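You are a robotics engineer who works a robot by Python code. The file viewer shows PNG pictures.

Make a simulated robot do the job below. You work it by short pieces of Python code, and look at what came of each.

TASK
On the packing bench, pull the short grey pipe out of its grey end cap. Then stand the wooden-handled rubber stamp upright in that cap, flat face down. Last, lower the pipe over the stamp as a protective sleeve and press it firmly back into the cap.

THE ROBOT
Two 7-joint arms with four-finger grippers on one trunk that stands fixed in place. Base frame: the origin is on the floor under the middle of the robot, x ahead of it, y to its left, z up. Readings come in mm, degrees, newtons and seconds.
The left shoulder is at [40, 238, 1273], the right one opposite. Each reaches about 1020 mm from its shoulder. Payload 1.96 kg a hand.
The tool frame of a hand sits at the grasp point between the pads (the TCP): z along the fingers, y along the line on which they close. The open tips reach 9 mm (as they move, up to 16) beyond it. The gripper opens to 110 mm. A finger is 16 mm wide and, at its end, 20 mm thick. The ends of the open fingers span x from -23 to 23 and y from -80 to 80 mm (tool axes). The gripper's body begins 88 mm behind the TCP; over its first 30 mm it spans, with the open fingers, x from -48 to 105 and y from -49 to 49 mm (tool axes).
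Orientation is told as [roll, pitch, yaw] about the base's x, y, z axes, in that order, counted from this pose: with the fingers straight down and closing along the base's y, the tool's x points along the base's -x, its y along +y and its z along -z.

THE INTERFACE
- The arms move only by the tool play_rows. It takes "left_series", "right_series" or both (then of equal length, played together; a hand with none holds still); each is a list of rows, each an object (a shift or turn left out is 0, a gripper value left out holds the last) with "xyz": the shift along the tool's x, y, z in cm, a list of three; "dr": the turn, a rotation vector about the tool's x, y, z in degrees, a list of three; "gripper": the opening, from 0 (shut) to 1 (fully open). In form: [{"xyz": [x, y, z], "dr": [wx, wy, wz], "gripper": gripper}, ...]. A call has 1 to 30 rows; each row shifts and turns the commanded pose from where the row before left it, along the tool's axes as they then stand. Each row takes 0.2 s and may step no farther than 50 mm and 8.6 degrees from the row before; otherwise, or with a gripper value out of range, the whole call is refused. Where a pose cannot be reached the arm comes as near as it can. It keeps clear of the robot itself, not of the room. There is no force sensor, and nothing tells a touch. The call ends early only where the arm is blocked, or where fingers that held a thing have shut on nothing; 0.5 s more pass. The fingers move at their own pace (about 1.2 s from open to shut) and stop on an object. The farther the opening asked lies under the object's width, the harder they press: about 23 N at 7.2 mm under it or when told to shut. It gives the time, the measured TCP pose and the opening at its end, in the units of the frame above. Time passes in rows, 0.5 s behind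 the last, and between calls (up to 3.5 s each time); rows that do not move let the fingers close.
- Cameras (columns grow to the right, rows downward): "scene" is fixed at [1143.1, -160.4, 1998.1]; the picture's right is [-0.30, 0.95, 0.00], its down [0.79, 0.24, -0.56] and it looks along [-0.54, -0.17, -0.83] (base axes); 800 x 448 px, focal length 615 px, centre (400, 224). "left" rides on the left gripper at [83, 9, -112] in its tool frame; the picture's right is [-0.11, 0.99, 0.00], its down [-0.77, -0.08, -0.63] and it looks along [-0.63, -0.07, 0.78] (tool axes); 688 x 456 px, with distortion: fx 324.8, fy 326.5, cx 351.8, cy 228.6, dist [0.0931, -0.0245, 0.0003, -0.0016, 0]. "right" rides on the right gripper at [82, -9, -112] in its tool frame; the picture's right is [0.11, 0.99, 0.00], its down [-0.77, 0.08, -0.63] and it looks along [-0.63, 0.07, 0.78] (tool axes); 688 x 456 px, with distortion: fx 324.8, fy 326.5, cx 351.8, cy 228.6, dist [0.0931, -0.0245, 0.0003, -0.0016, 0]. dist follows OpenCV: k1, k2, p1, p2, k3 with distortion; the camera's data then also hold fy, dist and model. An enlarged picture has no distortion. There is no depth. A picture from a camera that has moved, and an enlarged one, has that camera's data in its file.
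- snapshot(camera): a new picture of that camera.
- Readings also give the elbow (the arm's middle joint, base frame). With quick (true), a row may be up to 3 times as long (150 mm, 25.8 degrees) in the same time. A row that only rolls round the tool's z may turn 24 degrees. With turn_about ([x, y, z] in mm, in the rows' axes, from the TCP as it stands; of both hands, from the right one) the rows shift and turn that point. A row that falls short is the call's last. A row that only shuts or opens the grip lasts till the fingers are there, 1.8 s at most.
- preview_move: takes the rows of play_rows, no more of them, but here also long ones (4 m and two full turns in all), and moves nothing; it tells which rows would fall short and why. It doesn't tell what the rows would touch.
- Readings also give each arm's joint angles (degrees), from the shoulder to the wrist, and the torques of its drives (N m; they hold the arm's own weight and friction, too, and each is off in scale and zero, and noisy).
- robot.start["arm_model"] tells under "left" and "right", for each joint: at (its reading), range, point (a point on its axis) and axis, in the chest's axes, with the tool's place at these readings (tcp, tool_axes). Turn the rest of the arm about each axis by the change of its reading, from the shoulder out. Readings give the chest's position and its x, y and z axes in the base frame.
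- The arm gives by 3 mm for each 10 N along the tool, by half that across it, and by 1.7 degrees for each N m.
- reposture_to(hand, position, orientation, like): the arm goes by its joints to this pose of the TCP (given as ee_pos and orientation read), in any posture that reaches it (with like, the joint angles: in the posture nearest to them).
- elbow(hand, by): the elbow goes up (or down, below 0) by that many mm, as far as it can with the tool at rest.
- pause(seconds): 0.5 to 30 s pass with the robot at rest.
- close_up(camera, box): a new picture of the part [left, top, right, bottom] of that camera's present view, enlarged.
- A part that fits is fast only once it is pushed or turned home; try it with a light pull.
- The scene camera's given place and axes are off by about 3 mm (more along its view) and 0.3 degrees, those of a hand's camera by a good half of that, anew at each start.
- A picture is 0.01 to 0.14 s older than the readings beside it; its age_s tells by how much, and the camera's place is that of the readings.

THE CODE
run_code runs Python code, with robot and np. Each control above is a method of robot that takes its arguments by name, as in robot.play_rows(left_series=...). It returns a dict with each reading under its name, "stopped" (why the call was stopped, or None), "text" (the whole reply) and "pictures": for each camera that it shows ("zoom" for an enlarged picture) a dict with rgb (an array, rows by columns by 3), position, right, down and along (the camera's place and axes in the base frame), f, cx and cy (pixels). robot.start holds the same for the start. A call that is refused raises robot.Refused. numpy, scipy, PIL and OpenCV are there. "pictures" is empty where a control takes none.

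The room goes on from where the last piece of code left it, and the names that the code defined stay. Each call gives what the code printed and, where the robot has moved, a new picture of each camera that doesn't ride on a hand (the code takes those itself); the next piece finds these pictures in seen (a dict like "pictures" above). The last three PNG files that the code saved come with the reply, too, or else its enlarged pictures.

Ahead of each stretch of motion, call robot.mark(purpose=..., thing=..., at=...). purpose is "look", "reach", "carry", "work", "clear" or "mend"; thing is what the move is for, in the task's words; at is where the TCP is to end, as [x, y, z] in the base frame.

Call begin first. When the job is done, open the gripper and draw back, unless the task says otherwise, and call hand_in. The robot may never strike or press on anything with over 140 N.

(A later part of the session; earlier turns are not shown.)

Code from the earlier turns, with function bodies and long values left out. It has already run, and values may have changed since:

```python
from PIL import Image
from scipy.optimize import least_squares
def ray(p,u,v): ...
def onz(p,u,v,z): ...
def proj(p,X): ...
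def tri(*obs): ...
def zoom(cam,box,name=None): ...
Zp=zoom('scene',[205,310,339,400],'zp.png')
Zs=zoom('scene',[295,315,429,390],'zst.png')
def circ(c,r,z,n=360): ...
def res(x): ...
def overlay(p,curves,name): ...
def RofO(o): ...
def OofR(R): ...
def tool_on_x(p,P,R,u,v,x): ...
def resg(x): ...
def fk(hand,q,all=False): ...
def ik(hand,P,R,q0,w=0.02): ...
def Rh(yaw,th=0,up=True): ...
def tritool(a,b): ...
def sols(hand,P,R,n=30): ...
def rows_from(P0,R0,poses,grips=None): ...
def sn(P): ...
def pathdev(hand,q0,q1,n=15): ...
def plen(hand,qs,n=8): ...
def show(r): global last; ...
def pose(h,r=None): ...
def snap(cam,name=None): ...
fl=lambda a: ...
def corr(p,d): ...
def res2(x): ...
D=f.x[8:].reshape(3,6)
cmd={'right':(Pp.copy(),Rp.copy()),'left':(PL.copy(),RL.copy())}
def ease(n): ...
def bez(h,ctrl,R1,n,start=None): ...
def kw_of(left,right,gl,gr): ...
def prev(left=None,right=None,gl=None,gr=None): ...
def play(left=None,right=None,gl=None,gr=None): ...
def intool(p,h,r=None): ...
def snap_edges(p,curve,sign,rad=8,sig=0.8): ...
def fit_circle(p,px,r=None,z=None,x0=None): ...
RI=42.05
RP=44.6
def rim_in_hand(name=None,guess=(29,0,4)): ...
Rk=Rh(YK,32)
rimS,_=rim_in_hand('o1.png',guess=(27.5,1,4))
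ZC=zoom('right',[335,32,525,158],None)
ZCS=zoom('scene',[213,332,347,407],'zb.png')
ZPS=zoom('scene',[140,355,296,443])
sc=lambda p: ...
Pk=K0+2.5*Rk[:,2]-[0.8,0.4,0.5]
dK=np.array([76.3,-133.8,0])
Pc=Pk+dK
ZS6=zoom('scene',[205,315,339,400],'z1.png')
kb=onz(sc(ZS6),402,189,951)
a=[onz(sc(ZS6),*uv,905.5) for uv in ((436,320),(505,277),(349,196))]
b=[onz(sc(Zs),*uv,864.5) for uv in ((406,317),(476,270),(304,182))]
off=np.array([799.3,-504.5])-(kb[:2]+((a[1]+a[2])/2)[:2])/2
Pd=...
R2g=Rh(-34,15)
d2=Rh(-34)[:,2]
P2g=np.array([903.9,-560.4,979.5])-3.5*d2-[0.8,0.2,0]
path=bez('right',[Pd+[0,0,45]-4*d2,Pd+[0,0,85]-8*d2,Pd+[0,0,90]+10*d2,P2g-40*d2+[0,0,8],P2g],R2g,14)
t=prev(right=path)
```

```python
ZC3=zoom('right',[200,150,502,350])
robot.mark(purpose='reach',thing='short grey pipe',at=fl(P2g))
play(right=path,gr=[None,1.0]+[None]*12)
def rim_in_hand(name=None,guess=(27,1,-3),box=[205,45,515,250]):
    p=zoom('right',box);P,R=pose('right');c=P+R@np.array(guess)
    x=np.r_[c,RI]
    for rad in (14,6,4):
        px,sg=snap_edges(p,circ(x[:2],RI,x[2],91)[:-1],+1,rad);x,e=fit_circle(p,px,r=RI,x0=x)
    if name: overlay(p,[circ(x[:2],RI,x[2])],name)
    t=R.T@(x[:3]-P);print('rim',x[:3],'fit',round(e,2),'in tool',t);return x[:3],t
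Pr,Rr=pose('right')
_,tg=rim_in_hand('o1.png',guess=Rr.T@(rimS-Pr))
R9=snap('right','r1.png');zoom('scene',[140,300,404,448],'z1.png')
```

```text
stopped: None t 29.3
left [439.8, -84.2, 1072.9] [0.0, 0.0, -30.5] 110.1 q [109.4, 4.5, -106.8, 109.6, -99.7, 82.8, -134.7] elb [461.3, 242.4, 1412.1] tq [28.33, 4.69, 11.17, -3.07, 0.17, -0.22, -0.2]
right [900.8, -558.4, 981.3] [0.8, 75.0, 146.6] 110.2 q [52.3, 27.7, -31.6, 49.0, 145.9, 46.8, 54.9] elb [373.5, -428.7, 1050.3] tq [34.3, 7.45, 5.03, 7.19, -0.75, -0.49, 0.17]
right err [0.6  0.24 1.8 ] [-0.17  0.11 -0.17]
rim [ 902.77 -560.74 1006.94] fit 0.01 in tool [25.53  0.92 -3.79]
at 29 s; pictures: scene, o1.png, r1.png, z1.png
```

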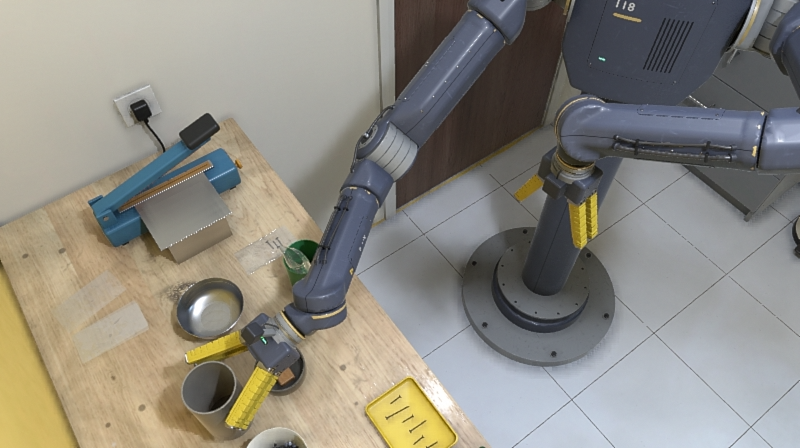

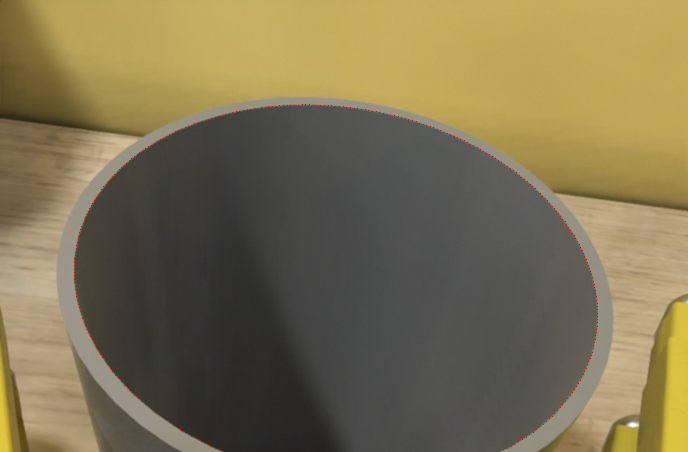

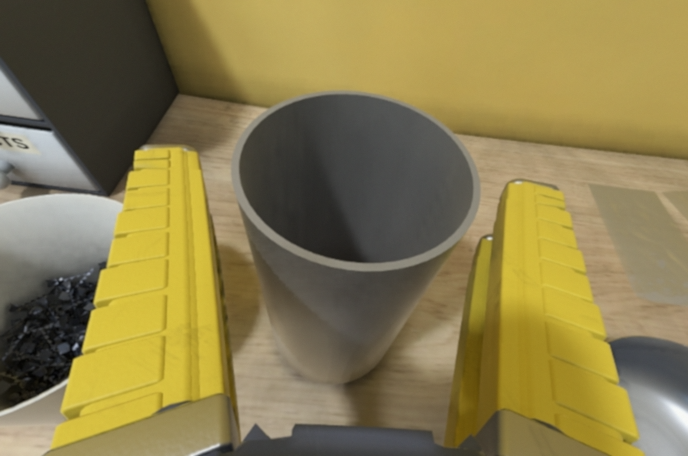

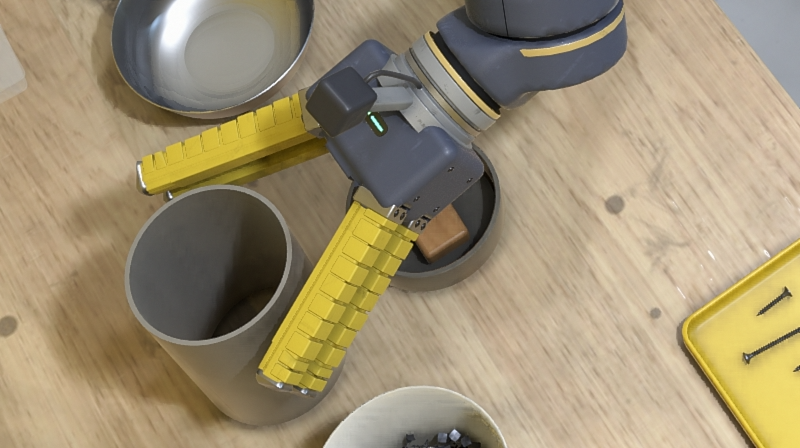

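```python
BOXB=[250,290,420,402]
PB0=zoom('right',BOXB)
r=robot.play_rows(right_series=[{'gripper':0.0}]);show(r)
BOXT=[205,80,515,285]
rim2,tg=rim_in_hand('o1.png',guess=tg,box=BOXT)
PB1=zoom('right',BOXB)
Image.fromarray(np.concatenate([PB0['rgb'],PB1['rgb']],0)).save('za.png')
P2m,R2m=pose('right')
# pipe rim in the scene camera (before: in cap; then: on bench)
for nm,p,g in (('in cap at start',Zp,[800,-503,1014]),('on bench',ZPS,[905,-560,1008])):
    p=sc(p);x=np.r_[g,RI]
    for rad in (12,4):
        px,sg=snap_edges(p,circ(x[:2],x[3],g[2],91)[:-1],+1,rad);x,e=fit_circle(p,px,z=g[2],x0=x)
    print(nm,x,e)
Pa=P2g+[-105.5,56,0]
path=bez('right',[P2g+[0,0,70],P2g+[0,0,135],Pa+[0,0,135],Pa+[0,0,135],Pa+[0,0,90],Pa+[0,0,37]],R2g,20)
for P,R in path: print(round(np.linalg.norm((P-P2g)[:2]),1),round(847+P[2]-P2g[2]-1.5,1),end=' | ')
prev(right=path+bez('right',[Pa-[0,0,5]],R2g,5,start=path[-1]))
```

```text
stopped: None t 30.6
left [439.7, -84.1, 1072.9] [0.0, 0.0, -30.5] 110.1 q [109.4, 4.5, -106.8, 109.6, -99.7, 82.8, -134.7] elb [461.2, 240.0, 1410.5] tq [29.15, 4.21, 10.47, -2.47, 0.1, -0.27, -0.21]
right [901.0, -559.9, 979.3] [0.7, 75.1, 146.6] 88.7 q [52.2, 27.6, -31.4, 48.8, 145.5, 46.5, 55.3] elb [372.8, -426.2, 1048.0] tq [34.57, 7.14, 5.16, 7.24, -0.58, -0.47, 0.14]
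rim [ 901.88 -561.19 1007.96] fit 0.06 in tool [28.07  0.66 -5.97]
in cap at start [ 800.09 -503.57 1014.33   41.97] 0.02995190967041239
on bench [ 906.17 -561.32 1007.84   42.01] 0.029264772472657796
0.0 848.1 | 0.0 855.7 | 0.3 868.0 | 1.7 884.0 | 5.3 902.4 | 12.7 921.3 | 24.8 938.6 | 41.1 952.7 | 59.8 962.2 | 78.4 966.5 | 94.3 965.7 | 106.0 960.1 | 113.3 950.6 | 117.2 938.3 | 118.8 924.7 | 119.3 911.2 | 119.4 899.4 | 119.4 890.2 | 119.4 884.5 | 119.4 882.5 | every row is in reach
at 31 s; pictures: scene, o1.png, za.png
```

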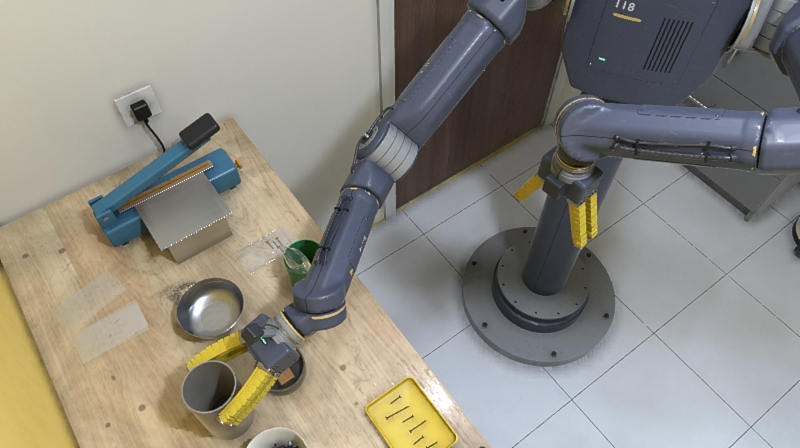

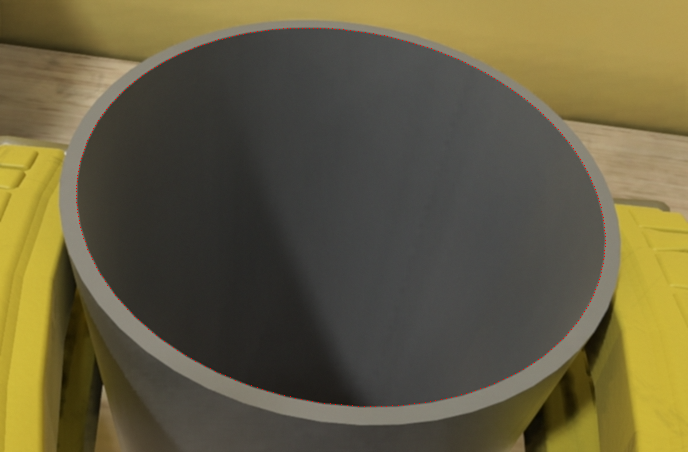

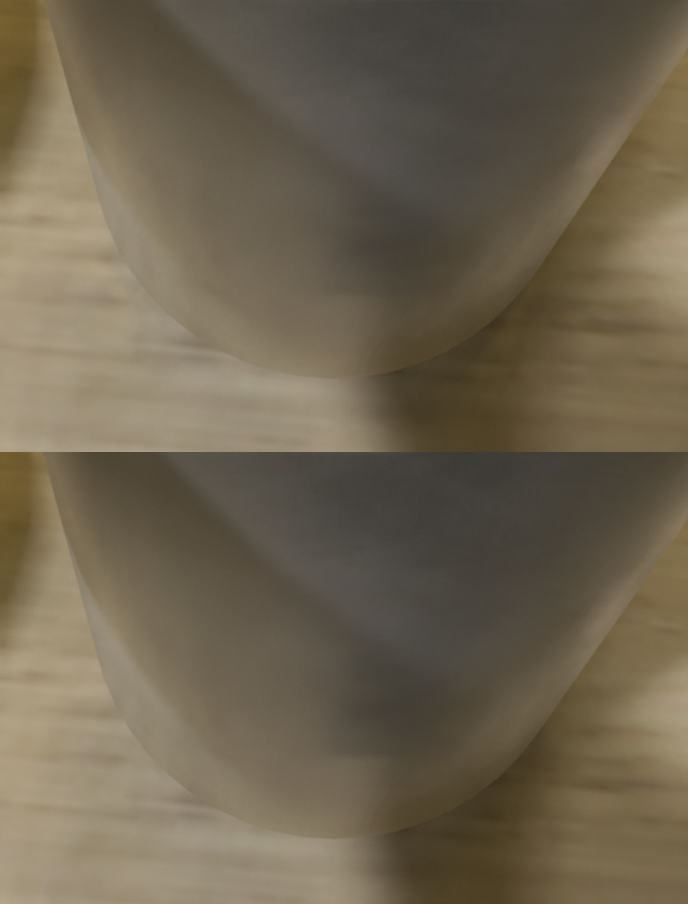

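```python
Pa=P2g+[-104.8,56.3,0]
path=bez('right',[P2g+[0,0,70],P2g+[0,0,130],Pa+[0,0,130],Pa+[0,0,130],Pa+[0,0,90],Pa+[0,0,37]],R2g,20)
robot.mark(purpose='carry',thing='short grey pipe',at=fl(Pa+[0,0,6]))
play(right=path)
rim3,tg=rim_in_hand(None,guess=tg,box=BOXT)
PB2=zoom('right',BOXB,'za.png');ZS9=zoom('scene',[205,300,339,400],'z1.png');ZS9b=zoom('scene',[213,332,347,407]);ZL9=zoom('left',[228,335,342,411],'zl.png')
```

```text
stopped: None t 34.9
left [439.8, -84.2, 1072.9] [0.0, 0.0, -30.5] 110.1 q [109.4, 4.5, -106.8, 109.6, -99.7, 82.8, -134.7] elb [461.3, 242.9, 1410.1] tq [28.37, 3.88, 10.92, -2.44, 0.17, -0.22, -0.21]
right [795.4, -503.5, 1016.4] [0.4, 75.1, 146.4] 88.7 q [40.8, 38.4, -35.2, 86.1, 143.6, 76.1, 46.1] elb [294.1, -500.5, 1020.0] tq [29.88, 10.07, 9.19, 6.03, -1.34, -0.99, 0.16]
right err [ 0.   -1.16 -0.1 ] [-0.14 -0.03  0.01]
rim [ 797.9  -504.67 1043.21] fit 0.07 in tool [26.61 -0.38 -4.26]
at 35 s; pictures: scene, za.png, z1.png, zl.png
```

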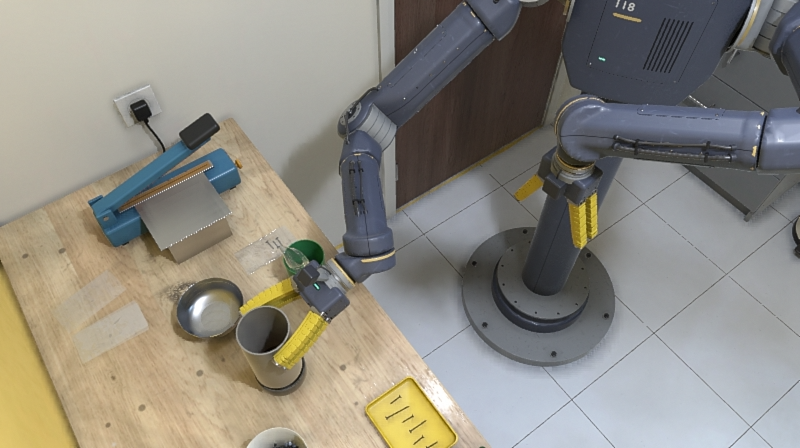

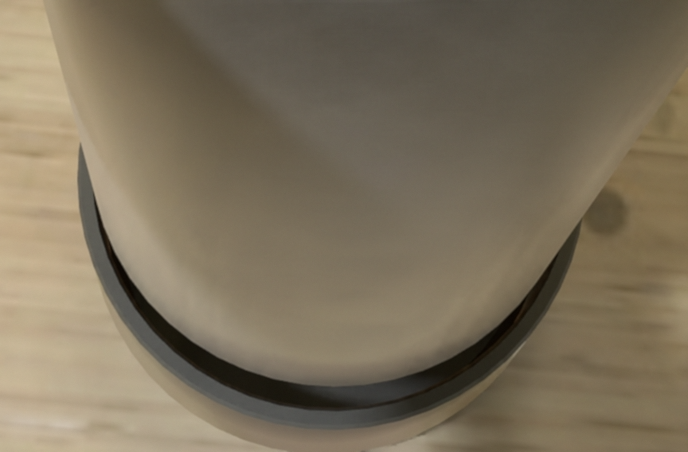

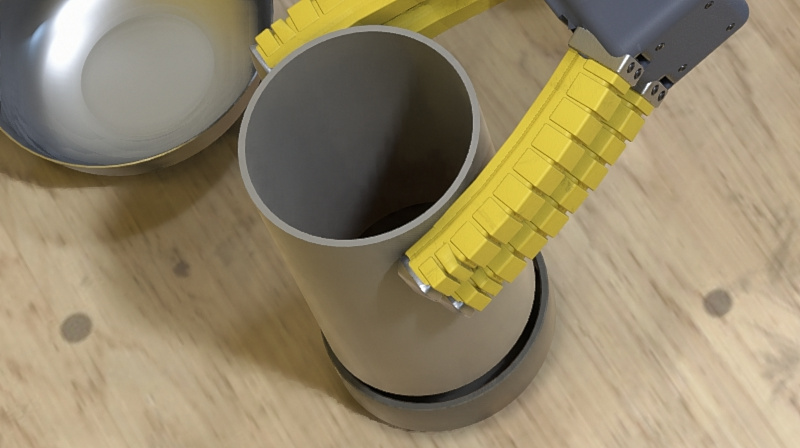

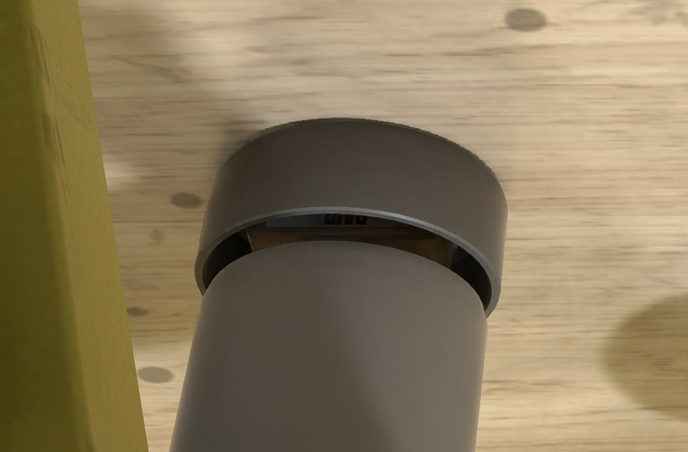

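```python
def arc_edges(p,c,r,z,sign,half=55,rad=6):
    full=circ(c,r,z,181)[:-1];px,sg=snap_edges(p,full,sign,rad)
    v=p['position'][:2]-np.array(c);a=np.degrees(np.arccos(((full[:,:2]-c)/r)@v/np.linalg.norm(v)))
    return px[a<half]
def rel(views,g=(0,0,8),names=None):
    data=[];ZR_=877.3
    for p,c in views:
        c=np.array(c,float)
        for rad in (7,3):
            px=arc_edges(p,c,45.0,ZR_,+1,70,rad);x,e=fit_circle(p,px,r=45.0,z=ZR_,x0=[*c,ZR_,45]);c=x[:2]
        d=np.array(g,float)
        for rad in (10,4):
            pp=arc_edges(p,c+d[:2],RP,ZR_+d[2],-1,65,rad);x,e2=fit_circle(p,pp,r=RP,z=ZR_+d[2],x0=[*(c+d[:2]),0,0]);d[:2]=x[:2]-c
        print('cap',c,round(e,2),'pipe off',d,round(e2,2));data.append((p,c,pp))
    def rs(d):
        return np.concatenate([np.hypot(*(np.array([onz(p,u,v,ZR_+d[2])[:2] for u,v in pp])-c-d[:2]).T)-RP for p,c,pp in data])
    s=least_squares(rs,np.array(g,float),loss='cauchy',f_scale=.2);print('joint',s.x,np.median(np.abs(s.fun)))
    for i,(p,c,pp) in enumerate(data): overlay(p,[circ(c,45,ZR_),circ(c+s.x[:2],RP,ZR_+s.x[2])],f'o{i+1}.png')
    return s.x
dd=rel([(PB2,(797,-505)),(sc(ZS9b),(799.3,-504.5)),(corr(ZL9,D[1]),(799.3,-504.5))])
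p=sc(ZS9);g=[800,-504,877.3+dd[2]+160];x=np.r_[g,RI]
for rad in (12,4):
    px,sg=snap_edges(p,circ(x[:2],x[3],g[2],91)[:-1],+1,rad);x,e=fit_circle(p,px,z=g[2],x0=x)
print('top in scene',x,e)
```

```text
cap [ 796.83 -503.82] 0.02 pipe off [ 1.74 -0.77  8.  ] 0.05
cap [ 799.55 -504.51] 0.07 pipe off [ 0.3  -1.27  8.  ] 0.07
cap [ 800.03 -505.13] 0.09 pipe off [ 0.57 -0.18  8.  ] 0.17
joint [ 0.28 -1.33  7.56] 0.28142160763224666
top in scene [ 799.7  -505.84 1044.52   41.97] 0.06507077190821065
at 35 s; pictures: o1.png, o2.png, o3.png
```

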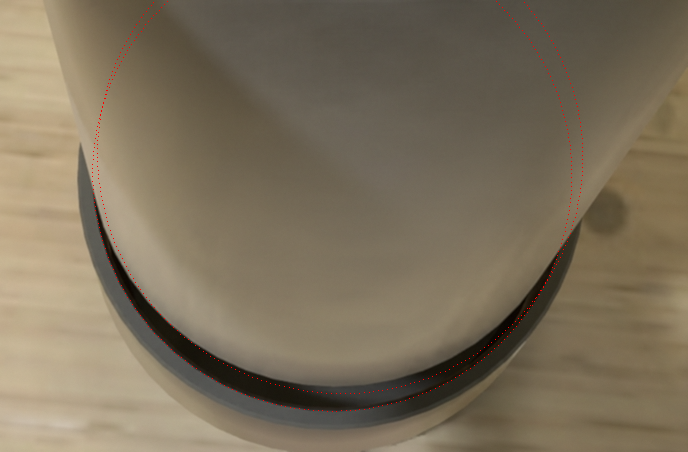

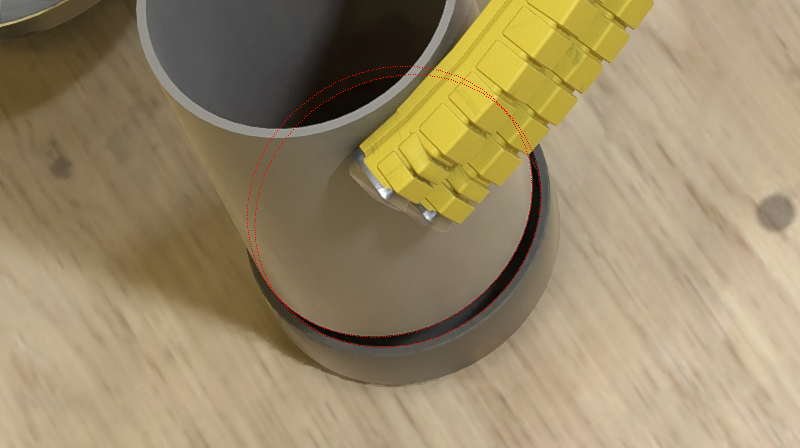

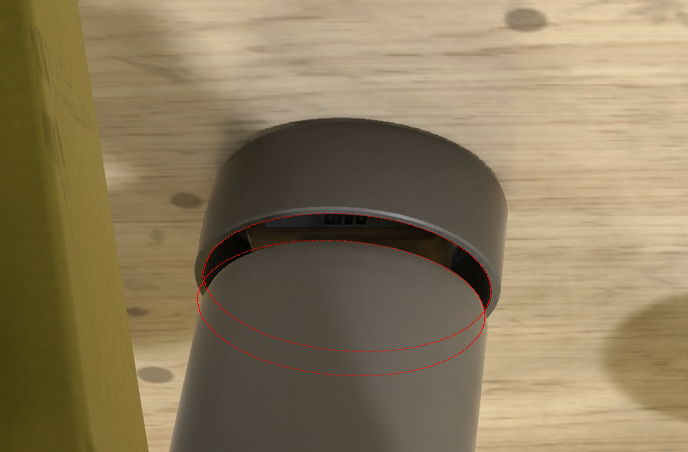

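```python
Pa=Pa+[-0.6,1.1,0]
robot.mark(purpose='work',thing='short grey pipe',at=fl(Pa+[0,0,6]))
play(right=[(Pa+[0,0,z],R2g) for z in (35.5,33,30,27,24,22)])
rim4,tg=rim_in_hand(None,guess=tg,box=BOXT)
PB3=zoom('right',BOXB,'za.png');ZS10=zoom('scene',[205,300,339,400],'z1.png');ZL10=zoom('left',[228,335,342,411],'zl.png')
```

```text
stopped: None t 36.6
left [439.8, -84.2, 1072.9] [0.0, 0.0, -30.5] 110.1 q [109.4, 4.5, -106.8, 109.6, -99.7, 82.8, -134.7] elb [461.3, 242.9, 1410.1] tq [28.98, 4.25, 10.95, -2.57, 0.13, -0.31, -0.17]
right [795.3, -501.4, 1001.0] [0.5, 75.2, 146.5] 88.7 q [39.7, 37.8, -35.0, 85.1, 142.6, 74.7, 47.5] elb [291.5, -493.8, 1010.7] tq [29.42, 9.68, 8.77, 6.14, -1.11, -0.96, 0.13]
right err [ 0.5  -0.16 -0.5 ] [-0.22 -0.09  0.02]
rim [ 797.22 -504.61 1029.41] fit 0.07 in tool [28.33  1.65 -3.99]
at 37 s; pictures: scene, za.png, z1.png, zl.png
```

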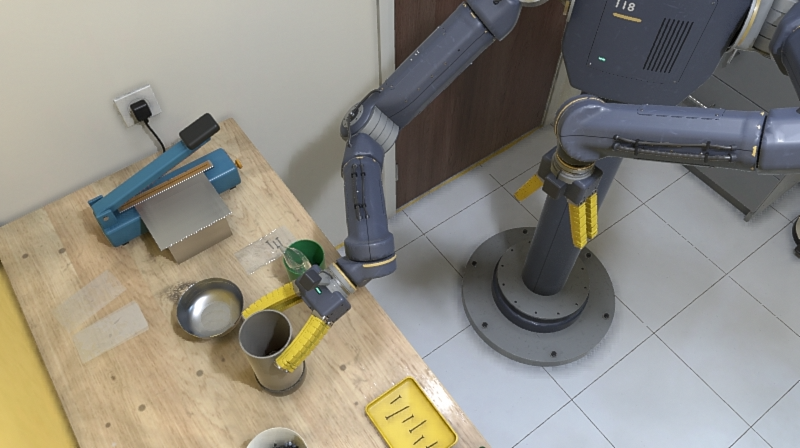

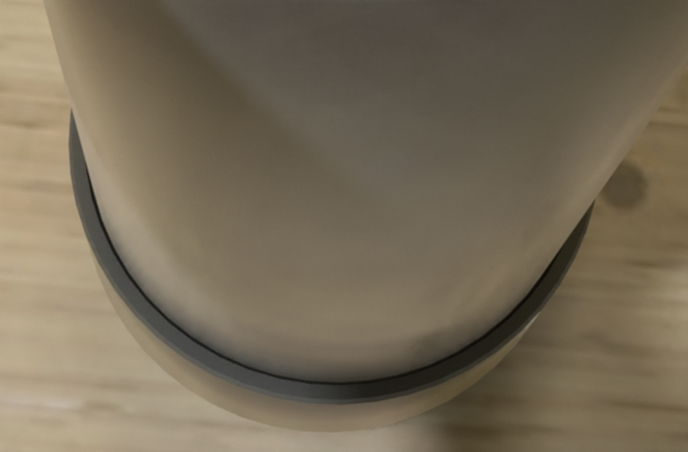

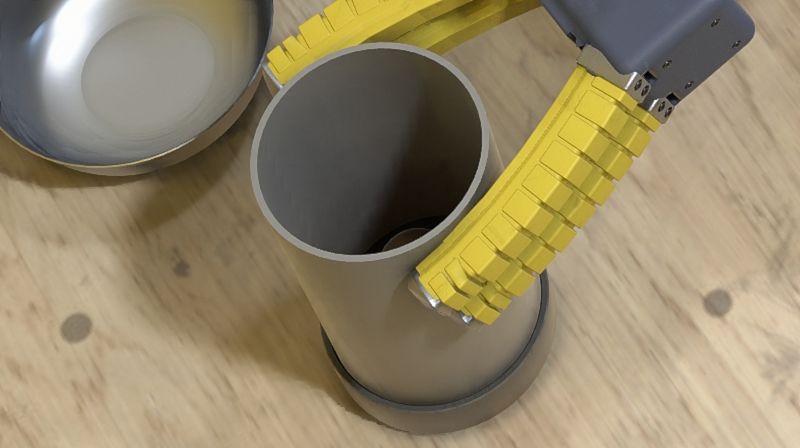

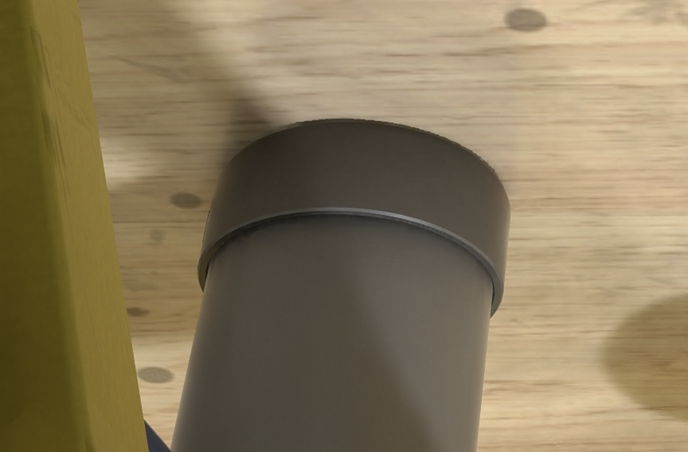

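```python
def scene_rim(zg,name=None):
    p=sc(zoom('scene',[205,300,339,400],name));x=np.r_[800,-504,zg,42.0]
    for rad in (14,4):
        px,sg=snap_edges(p,circ(x[:2],x[3],zg,91)[:-1],+1,rad);x,e=fit_circle(p,px,z=zg,x0=x)
    print('scene rim at z',zg,x[[0,1,3]],round(e,2));return x
robot.mark(purpose='work',thing='short grey pipe',at=fl(Pa+[0,0,4]))
play(right=[(Pa+[0,0,z],R2g) for z in (20,16,12,9,6.5,4.5,2.5,1,0,0)])
rim5,tg=rim_in_hand('o1.png',guess=tg,box=BOXT)
scene_rim(1014,'z1.png');PB4=zoom('right',BOXB,'za.png')
```

```text
stopped: None t 38.7
left [439.5, -84.0, 1073.1] [0.0, 0.0, -30.5] 110.1 q [109.4, 4.5, -106.8, 109.6, -99.7, 82.8, -134.7] elb [461.3, 242.9, 1410.1] tq [28.56, 4.07, 11.15, -3.19, 0.17, -0.23, -0.21]
right [796.0, -501.9, 985.1] [0.7, 75.2, 146.7] 88.7 q [38.5, 37.0, -34.6, 83.7, 141.6, 72.7, 49.3] elb [287.6, -490.2, 1002.4] tq [21.71, 8.09, 5.39, 3.37, 0.41, 0.39, 0.24]
right err [ 1.2  -0.66  5.6 ] [-0.26 -0.07  0.02]
rim [ 796.65 -504.17 1012.89] fit 0.07 in tool [27.33  1.6  -5.35]
scene rim at z 1014 [ 799.14 -504.02   41.94] 0.03
at 39 s; pictures: scene, o1.png, z1.png, za.png
```

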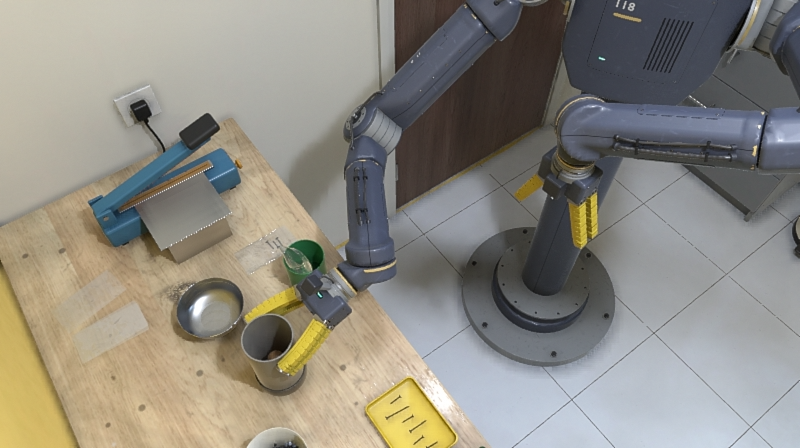

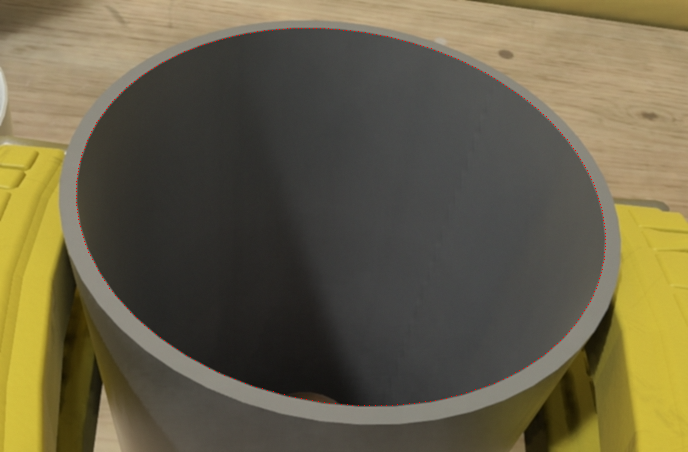

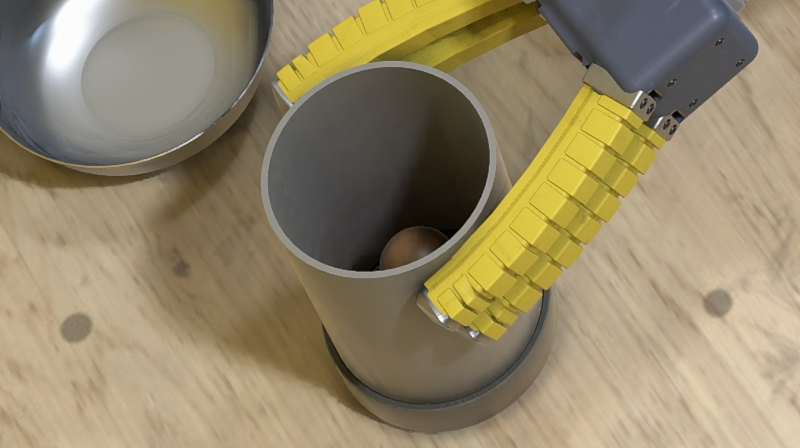

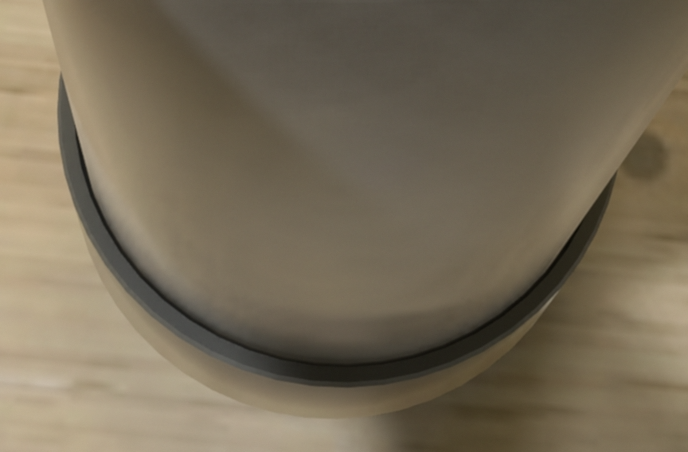

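```python
robot.mark(purpose='work',thing='short grey pipe',at=fl(Pa+[0,0,4]))
play(right=[(Pa+[0,0,z],R2g) for z in (-2,-4,-6,-8,-8)])
rim5,tg=rim_in_hand('o1.png',guess=tg,box=BOXT)
scene_rim(1014,'z1.png');PB4=zoom('right',BOXB,'za.png')
```

```text
stopped: None t 39.8
left [437.8, -83.2, 1074.2] [0.0, -0.1, -30.5] 110.1 q [109.4, 4.5, -106.8, 109.6, -99.7, 82.8, -134.7] elb [461.3, 242.9, 1410.1] tq [28.53, 4.26, 11.02, -2.61, 0.23, -0.3, -0.17]
right [796.3, -502.4, 982.9] [-0.9, 75.6, 145.1] 88.7 q [38.6, 37.1, -35.4, 83.2, 141.0, 72.2, 51.0] elb [286.9, -491.5, 1003.7] tq [12.75, 6.87, 1.3, -0.49, 2.52, 1.88, -0.02]
right err [ 1.5  -1.16 11.4 ] [-0.15 -0.62 -0.03]
rim [ 798.34 -504.6  1011.29] fit 0.03 in tool [28.23  0.57 -4.23]
scene rim at z 1014 [ 799.85 -503.37   41.92] 0.01
at 40 s; pictures: scene, o1.png, z1.png, za.png
```

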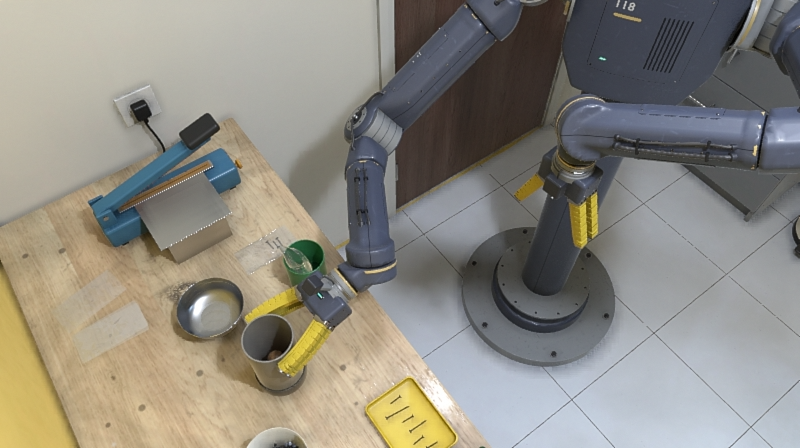

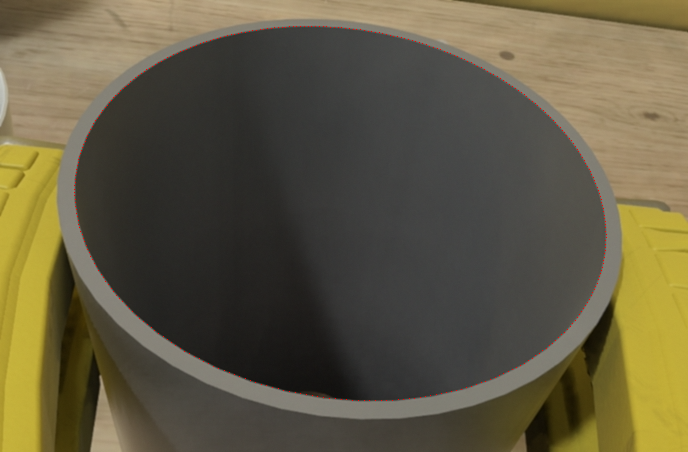

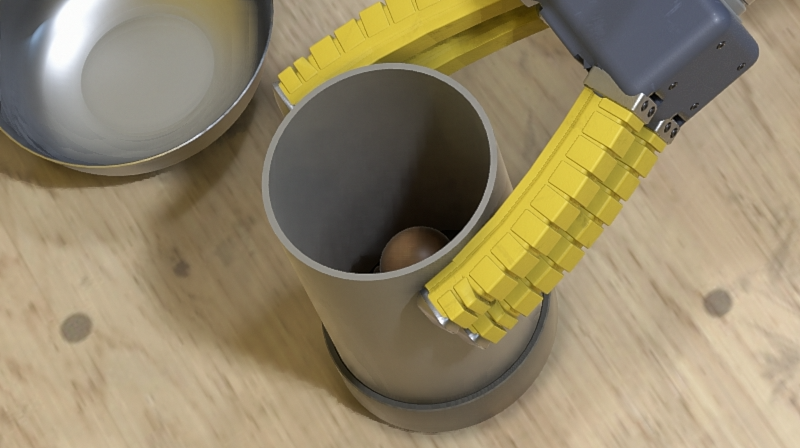

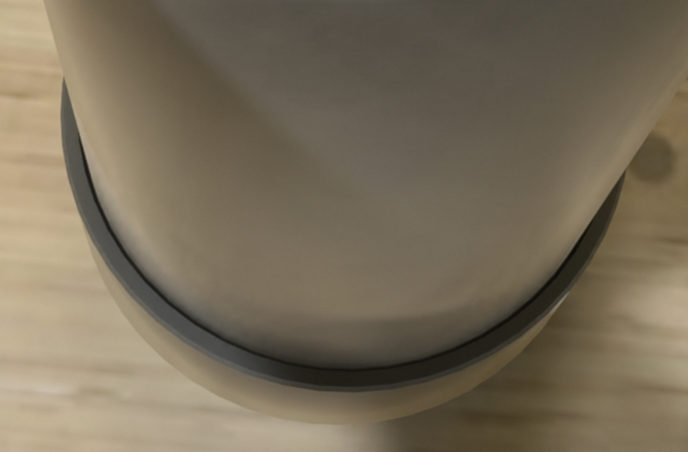

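```python
robot.mark(purpose='work',thing='short grey pipe',at=fl(Pa+[0,0,3]))
play(right=[(Pa+[0,0,z],R2g) for z in (-10,-12,-13,-13)])
rim5,tg=rim_in_hand(None,guess=tg,box=BOXT)
scene_rim(1014,'z1.png');PB4=zoom('right',BOXB,'za.png');ZL11=zoom('left',[228,335,342,411],'zl.png')
```

```text
stopped: None t 40.7
left [437.7, -83.3, 1074.3] [0.0, -0.1, -30.5] 110.1 q [109.4, 4.5, -106.8, 109.6, -99.7, 82.8, -134.7] elb [461.3, 242.9, 1410.1] tq [28.42, 4.09, 10.95, -2.5, 0.16, -0.31, -0.15]
right [795.3, -502.0, 980.1] [-1.1, 75.7, 144.8] 88.7 q [38.3, 36.9, -35.3, 82.9, 140.9, 71.7, 51.5] elb [287.6, -489.2, 1001.5] tq [11.83, 6.49, 1.38, -0.72, 2.57, 1.64, 0.02]
right err [ 0.5  -0.76 13.6 ] [-0.17 -0.73 -0.14]
rim [ 795.71 -502.89 1010.55] fit 0.04 in tool [29.71  0.36 -6.71]
scene rim at z 1014 [ 799.78 -503.6    41.92] 0.02
at 41 s; pictures: scene, z1.png, za.png, zl.png
```

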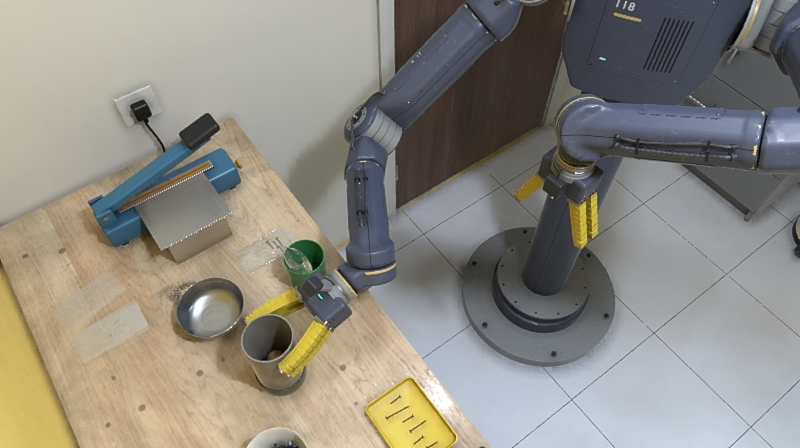

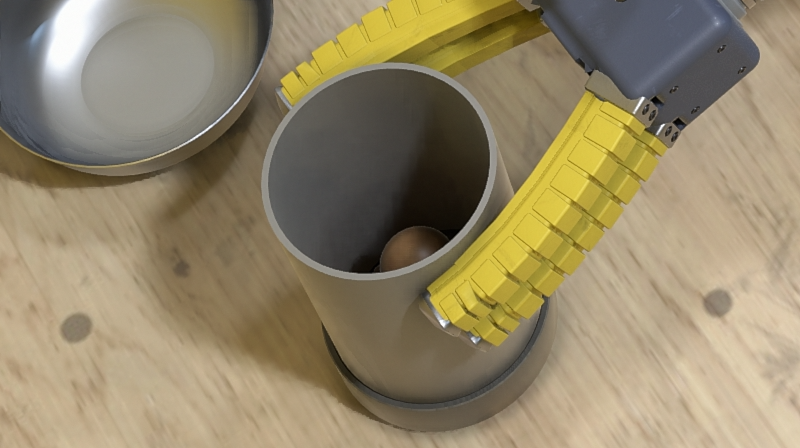

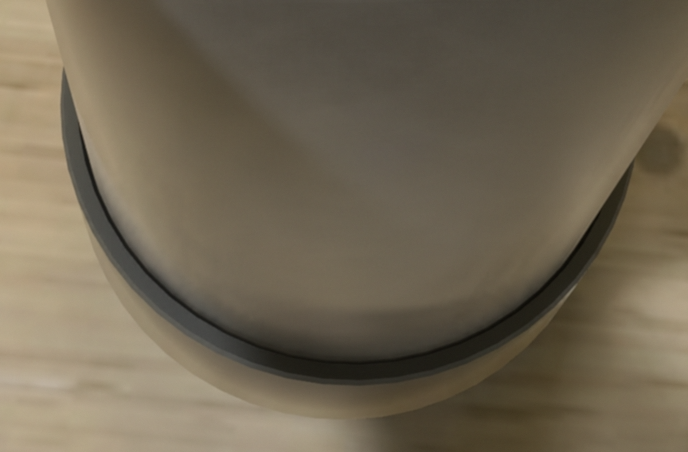

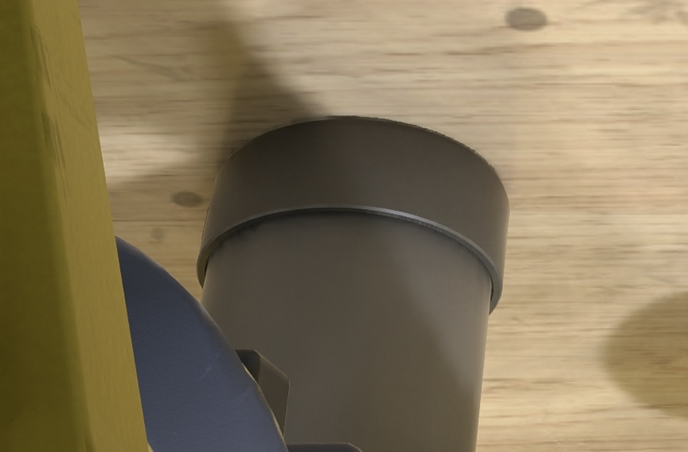

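```python
robot.mark(purpose='work',thing='short grey pipe',at=fl(Pa+[0,0,10]))
play(right=[(Pa+[0,0,z],R2g) for z in (-10,-5,0,4,7,9,10)])
rim6,tg=rim_in_hand(None,guess=tg,box=BOXT)
scene_rim(1021,'z1.png');PB5=zoom('right',BOXB,'za.png');ZL12=zoom('left',[228,335,342,411],'zl.png')
```

```text
stopped: None t 42.6
left [439.2, -84.9, 1073.2] [0.0, 0.0, -30.5] 110.1 q [109.4, 4.5, -106.8, 109.6, -99.7, 82.8, -134.7] elb [461.3, 242.9, 1410.1] tq [28.69, 3.82, 11.05, -2.38, 0.21, -0.31, -0.16]
right [795.7, -501.5, 990.2] [0.2, 75.1, 146.3] 88.7 q [39.1, 37.3, -35.1, 84.1, 142.1, 73.5, 48.9] elb [290.2, -490.5, 1008.1] tq [31.32, 10.67, 9.34, 6.65, -1.49, -1.0, 0.11]
right err [ 0.9  -0.26  0.7 ] [-0.1  -0.05  0.11]
rim [ 797.34 -503.62 1021.95] fit 0.16 in tool [31.33  0.88 -5.7 ]
scene rim at z 1021 [ 799.49 -504.85   42.17] 0.03
at 43 s; pictures: scene, z1.png, za.png, zl.png
```

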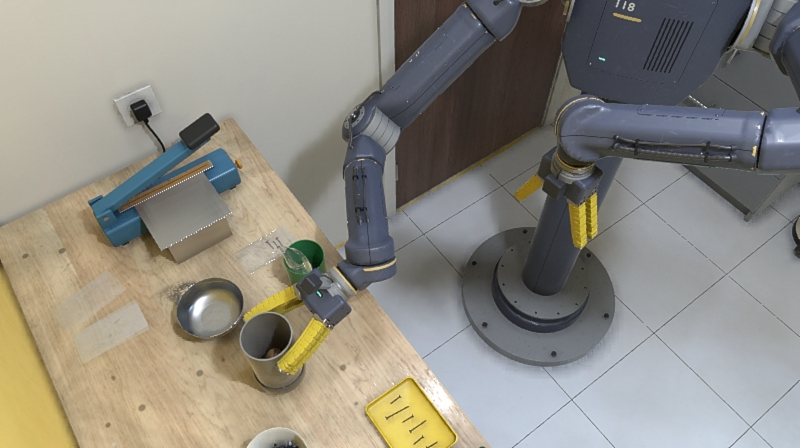

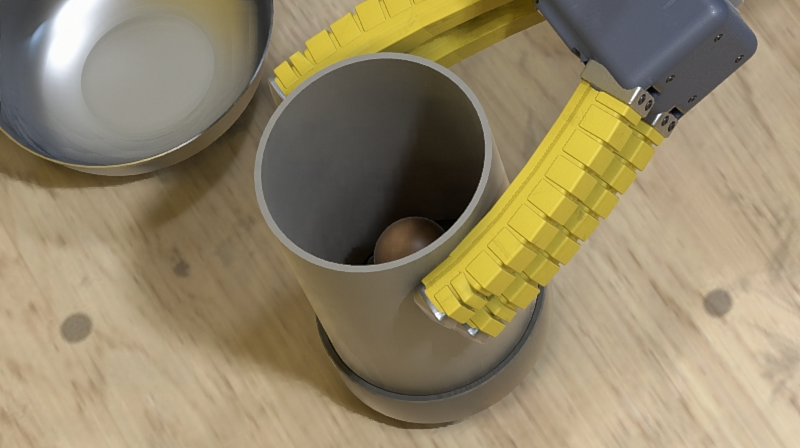

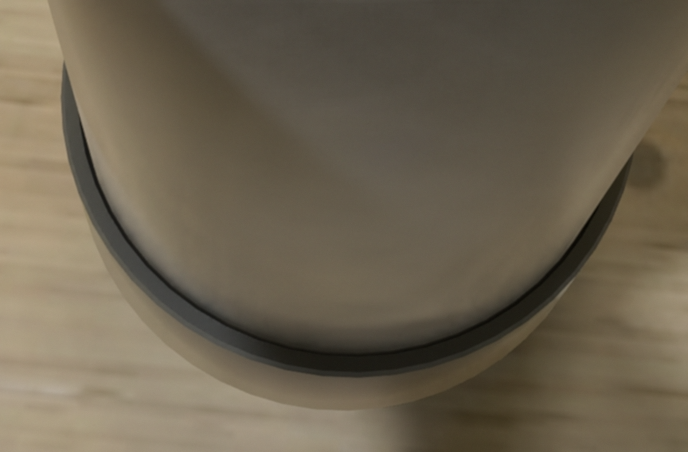

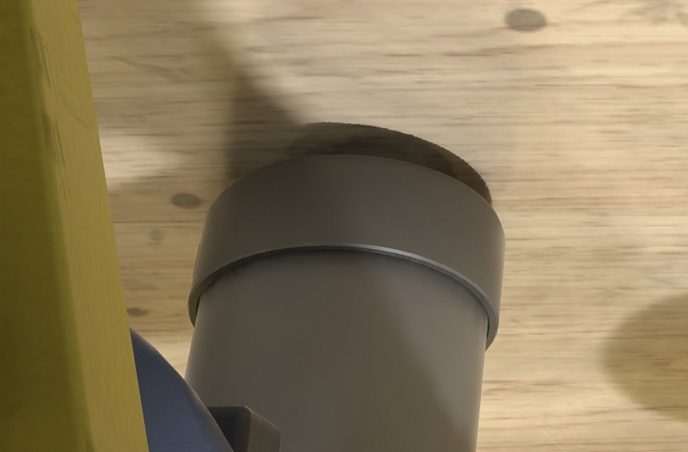

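```python
def far_hit(p,uv,c,rr):
    o,d=ray(p,*uv);ts=np.linspace(100,1500,28001);X=o+ts[:,None]*d;ins=np.where(np.hypot(*(X[:,:2]-c).T)<rr)[0];return X[ins[0]][2],X[ins[-1]][2]
print('R: rim 878.3; ledge/wall',far_hit(ZC,(285,118),np.array([795.52,-504.27]),45)[1],'ledge inner',far_hit(ZC,(285,130),np.array([795.52,-504.27]),42.5)[1],'bottom',far_hit(ZC,(320,430),np.array([795.52,-504.27]),47)[0])
print('S: rim 877.34; ledge/wall',far_hit(sc(ZCS),(425,105),np.array([799.31,-504.51]),45)[1],'bottom',far_hit(sc(ZCS),(395,386),np.array([799.31,-504.51]),47)[0])
# present: pipe top vs cap rim, in the scene camera, against the start
def top_over_cap(p,zc,g):
    c=np.array(g,float)
    for rad in (5,2.5):
        px=arc_edges(p,c,44.8,zc,-1,60,rad);x,e=fit_circle(p,px,r=44.8,z=zc,x0=[*c,zc,45]);c=x[:2]
    zg=zc+135;x=np.r_[c,zg,42.0]
    for rad in (14,4):
        px,sg=snap_edges(p,circ(x[:2],x[3],zg,91)[:-1],+1,rad);x,e2=fit_circle(p,px,z=zg,x0=x)
    v=(p['position'][:2]-x[:2])/(p['position'][2]-zg);dz=(c-x[:2])@v/(v@v)
    print(c,x[:2],'top over cap rim',135+dz,round(e,2),round(e2,2))
top_over_cap(sc(Zp),877.4,(800,-503.3))
top_over_cap(sc(zoom('scene',[205,305,339,395])),888.5,(799.7,-504.5))
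```

```text
R: rim 878.3; ledge/wall 853.1570666042653 ledge inner 851.6504070894323 bottom 849.447428616227
S: rim 877.34; ledge/wall 851.3532303270226 bottom 845.1301673191681
[ 799.75 -503.72] [ 799.54 -504.13] top over cap rim 135.89117731978203 0.1 0.04
[ 799.47 -504.38] [ 800.37 -503.97] top over cap rim 133.13196419375754 0.05 0.04
at 43 s; pictures: 139_zoom.png
```

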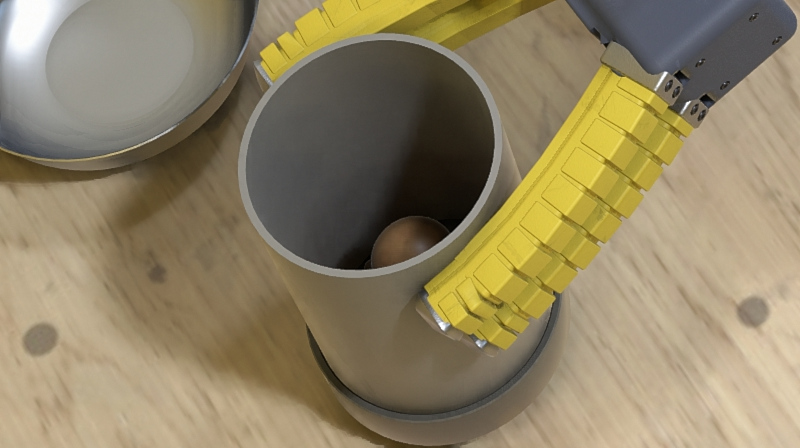

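```python
robot.mark(purpose='carry',thing='short grey pipe',at=fl(Pa+[0,0,-1]))
play(right=[(Pa+[0,0,z],R2g) for z in (9,6.5,3.5,1,-1,-2.5,-3)])
rim7,tg=rim_in_hand(None,guess=tg,box=BOXT)
if rim7[2]<1012.5:
    Pe=Pa-135*d2+[0,0,75]
    robot.mark(purpose='clear',thing='short grey pipe',at=fl(Pe))
    r=robot.play_rows(right_series=[{'gripper':1.0}]);show(r)
    path=bez('right',[Pa-55*d2+[0,0,15],Pe],R2g,9)
    if 'every row' in prev(right=path): play(right=path)
snap('right','r1.png');ZE=zoom('scene',[205,305,339,400],'z1.png');zoom('left',[228,335,372,431],'zl.png')
top_over_cap(sc(ZE),877.4,(799.5,-504.2))
```

```text
stopped: None t 44.3
left [438.9, -84.8, 1073.3] [0.0, 0.0, -30.5] 110.1 q [109.4, 4.5, -106.8, 109.6, -99.7, 82.8, -134.7] elb [461.3, 242.9, 1410.1] tq [28.43, 4.01, 10.67, -3.19, 0.16, -0.28, -0.25]
right [796.3, -501.2, 979.4] [-0.9, 75.1, 145.2] 88.7 q [38.2, 36.9, -34.8, 83.2, 141.5, 72.0, 50.4] elb [286.0, -487.5, 1003.7] tq [25.93, 9.09, 7.45, 4.75, -0.74, -0.41, 0.08]
right err [1.5  0.04 2.9 ] [ 0.14 -0.21  0.07]
rim [ 796.29 -504.35 1011.81] fit 0.03 in tool [31.78  2.49 -6.65]
stopped: None t 45.1
left [439.1, -84.9, 1073.2] [0.0, 0.0, -30.5] 110.1 q [109.4, 4.5, -106.8, 109.6, -99.7, 82.8, -134.7] elb [461.3, 242.9, 1410.1] tq [28.89, 4.38, 10.75, -2.59, 0.13, -0.28, -0.14]
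right [796.8, -501.1, 976.4] [0.6, 74.9, 146.6] 110.1 q [38.2, 36.8, -34.9, 83.0, 141.6, 72.0, 50.2] elb [290.9, -487.6, 1001.7] tq [28.97, 10.11, 7.85, 6.08, -0.93, -0.56, 0.12]
every row is in reach
stopped: None t 47.4
left [439.1, -84.8, 1073.2] [0.0, 0.0, -30.5] 110.1 q [109.4, 4.5, -106.8, 109.6, -99.7, 82.8, -134.7] elb [461.3, 243.7, 1410.9] tq [29.0, 3.88, 10.66, -2.65, 0.12, -0.25, -0.16]
right [685.5, -425.8, 1056.3] [0.7, 74.9, 146.7] 110.1 q [35.2, 42.5, -37.3, 113.7, 131.8, 105.2, 34.1] elb [258.7, -523.5, 1011.9] tq [24.03, 9.45, 8.58, 4.6, -1.19, -0.75, 0.09]
right err [ 2.62 -0.05  1.8 ] [-0.1   0.18  0.02]
[ 799.21 -504.26] [ 799.45 -504.26] top over cap rim 134.66126795100246 0.08 0.02
at 47 s; pictures: scene, r1.png, z1.png, zl.png
```

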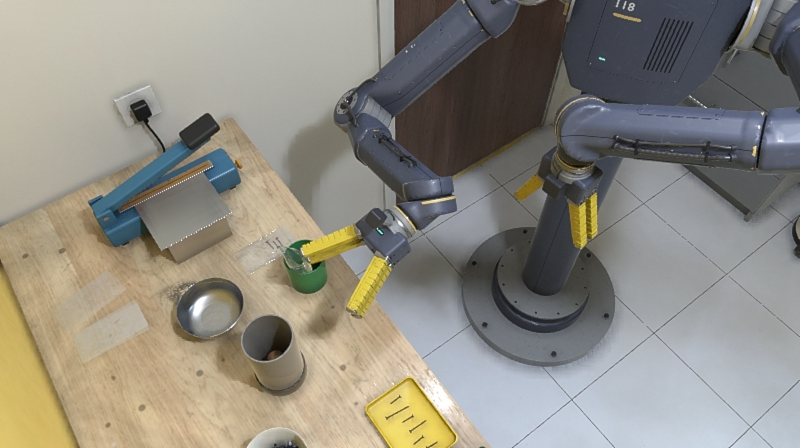

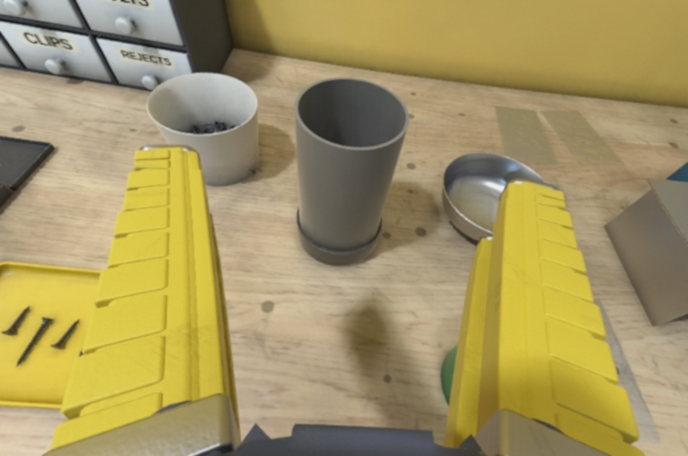

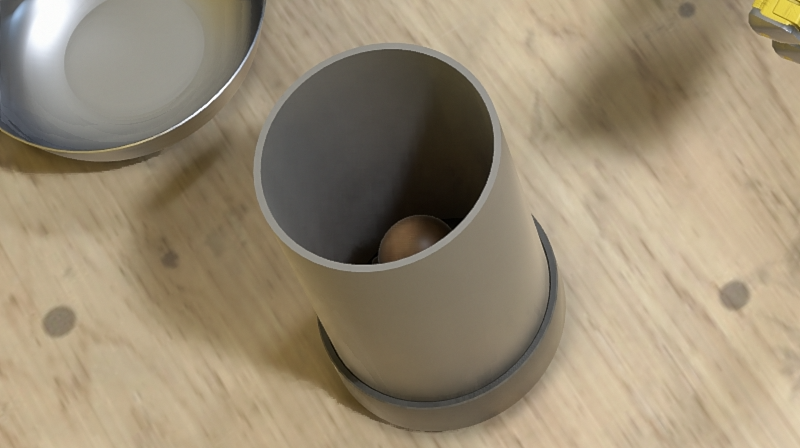

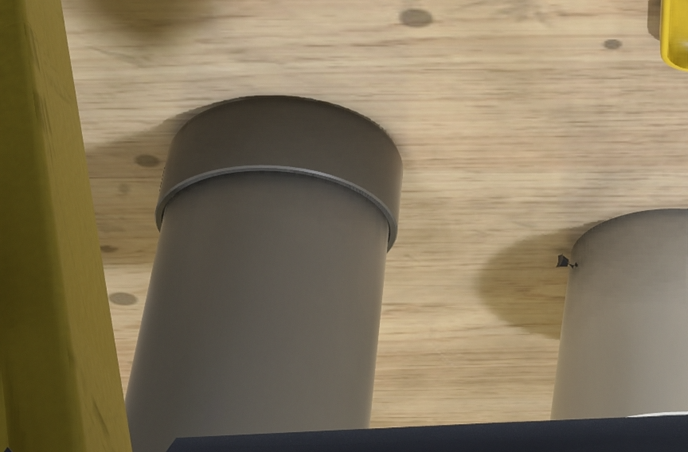

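Request:
hand_in()

```text
Handed in.
```

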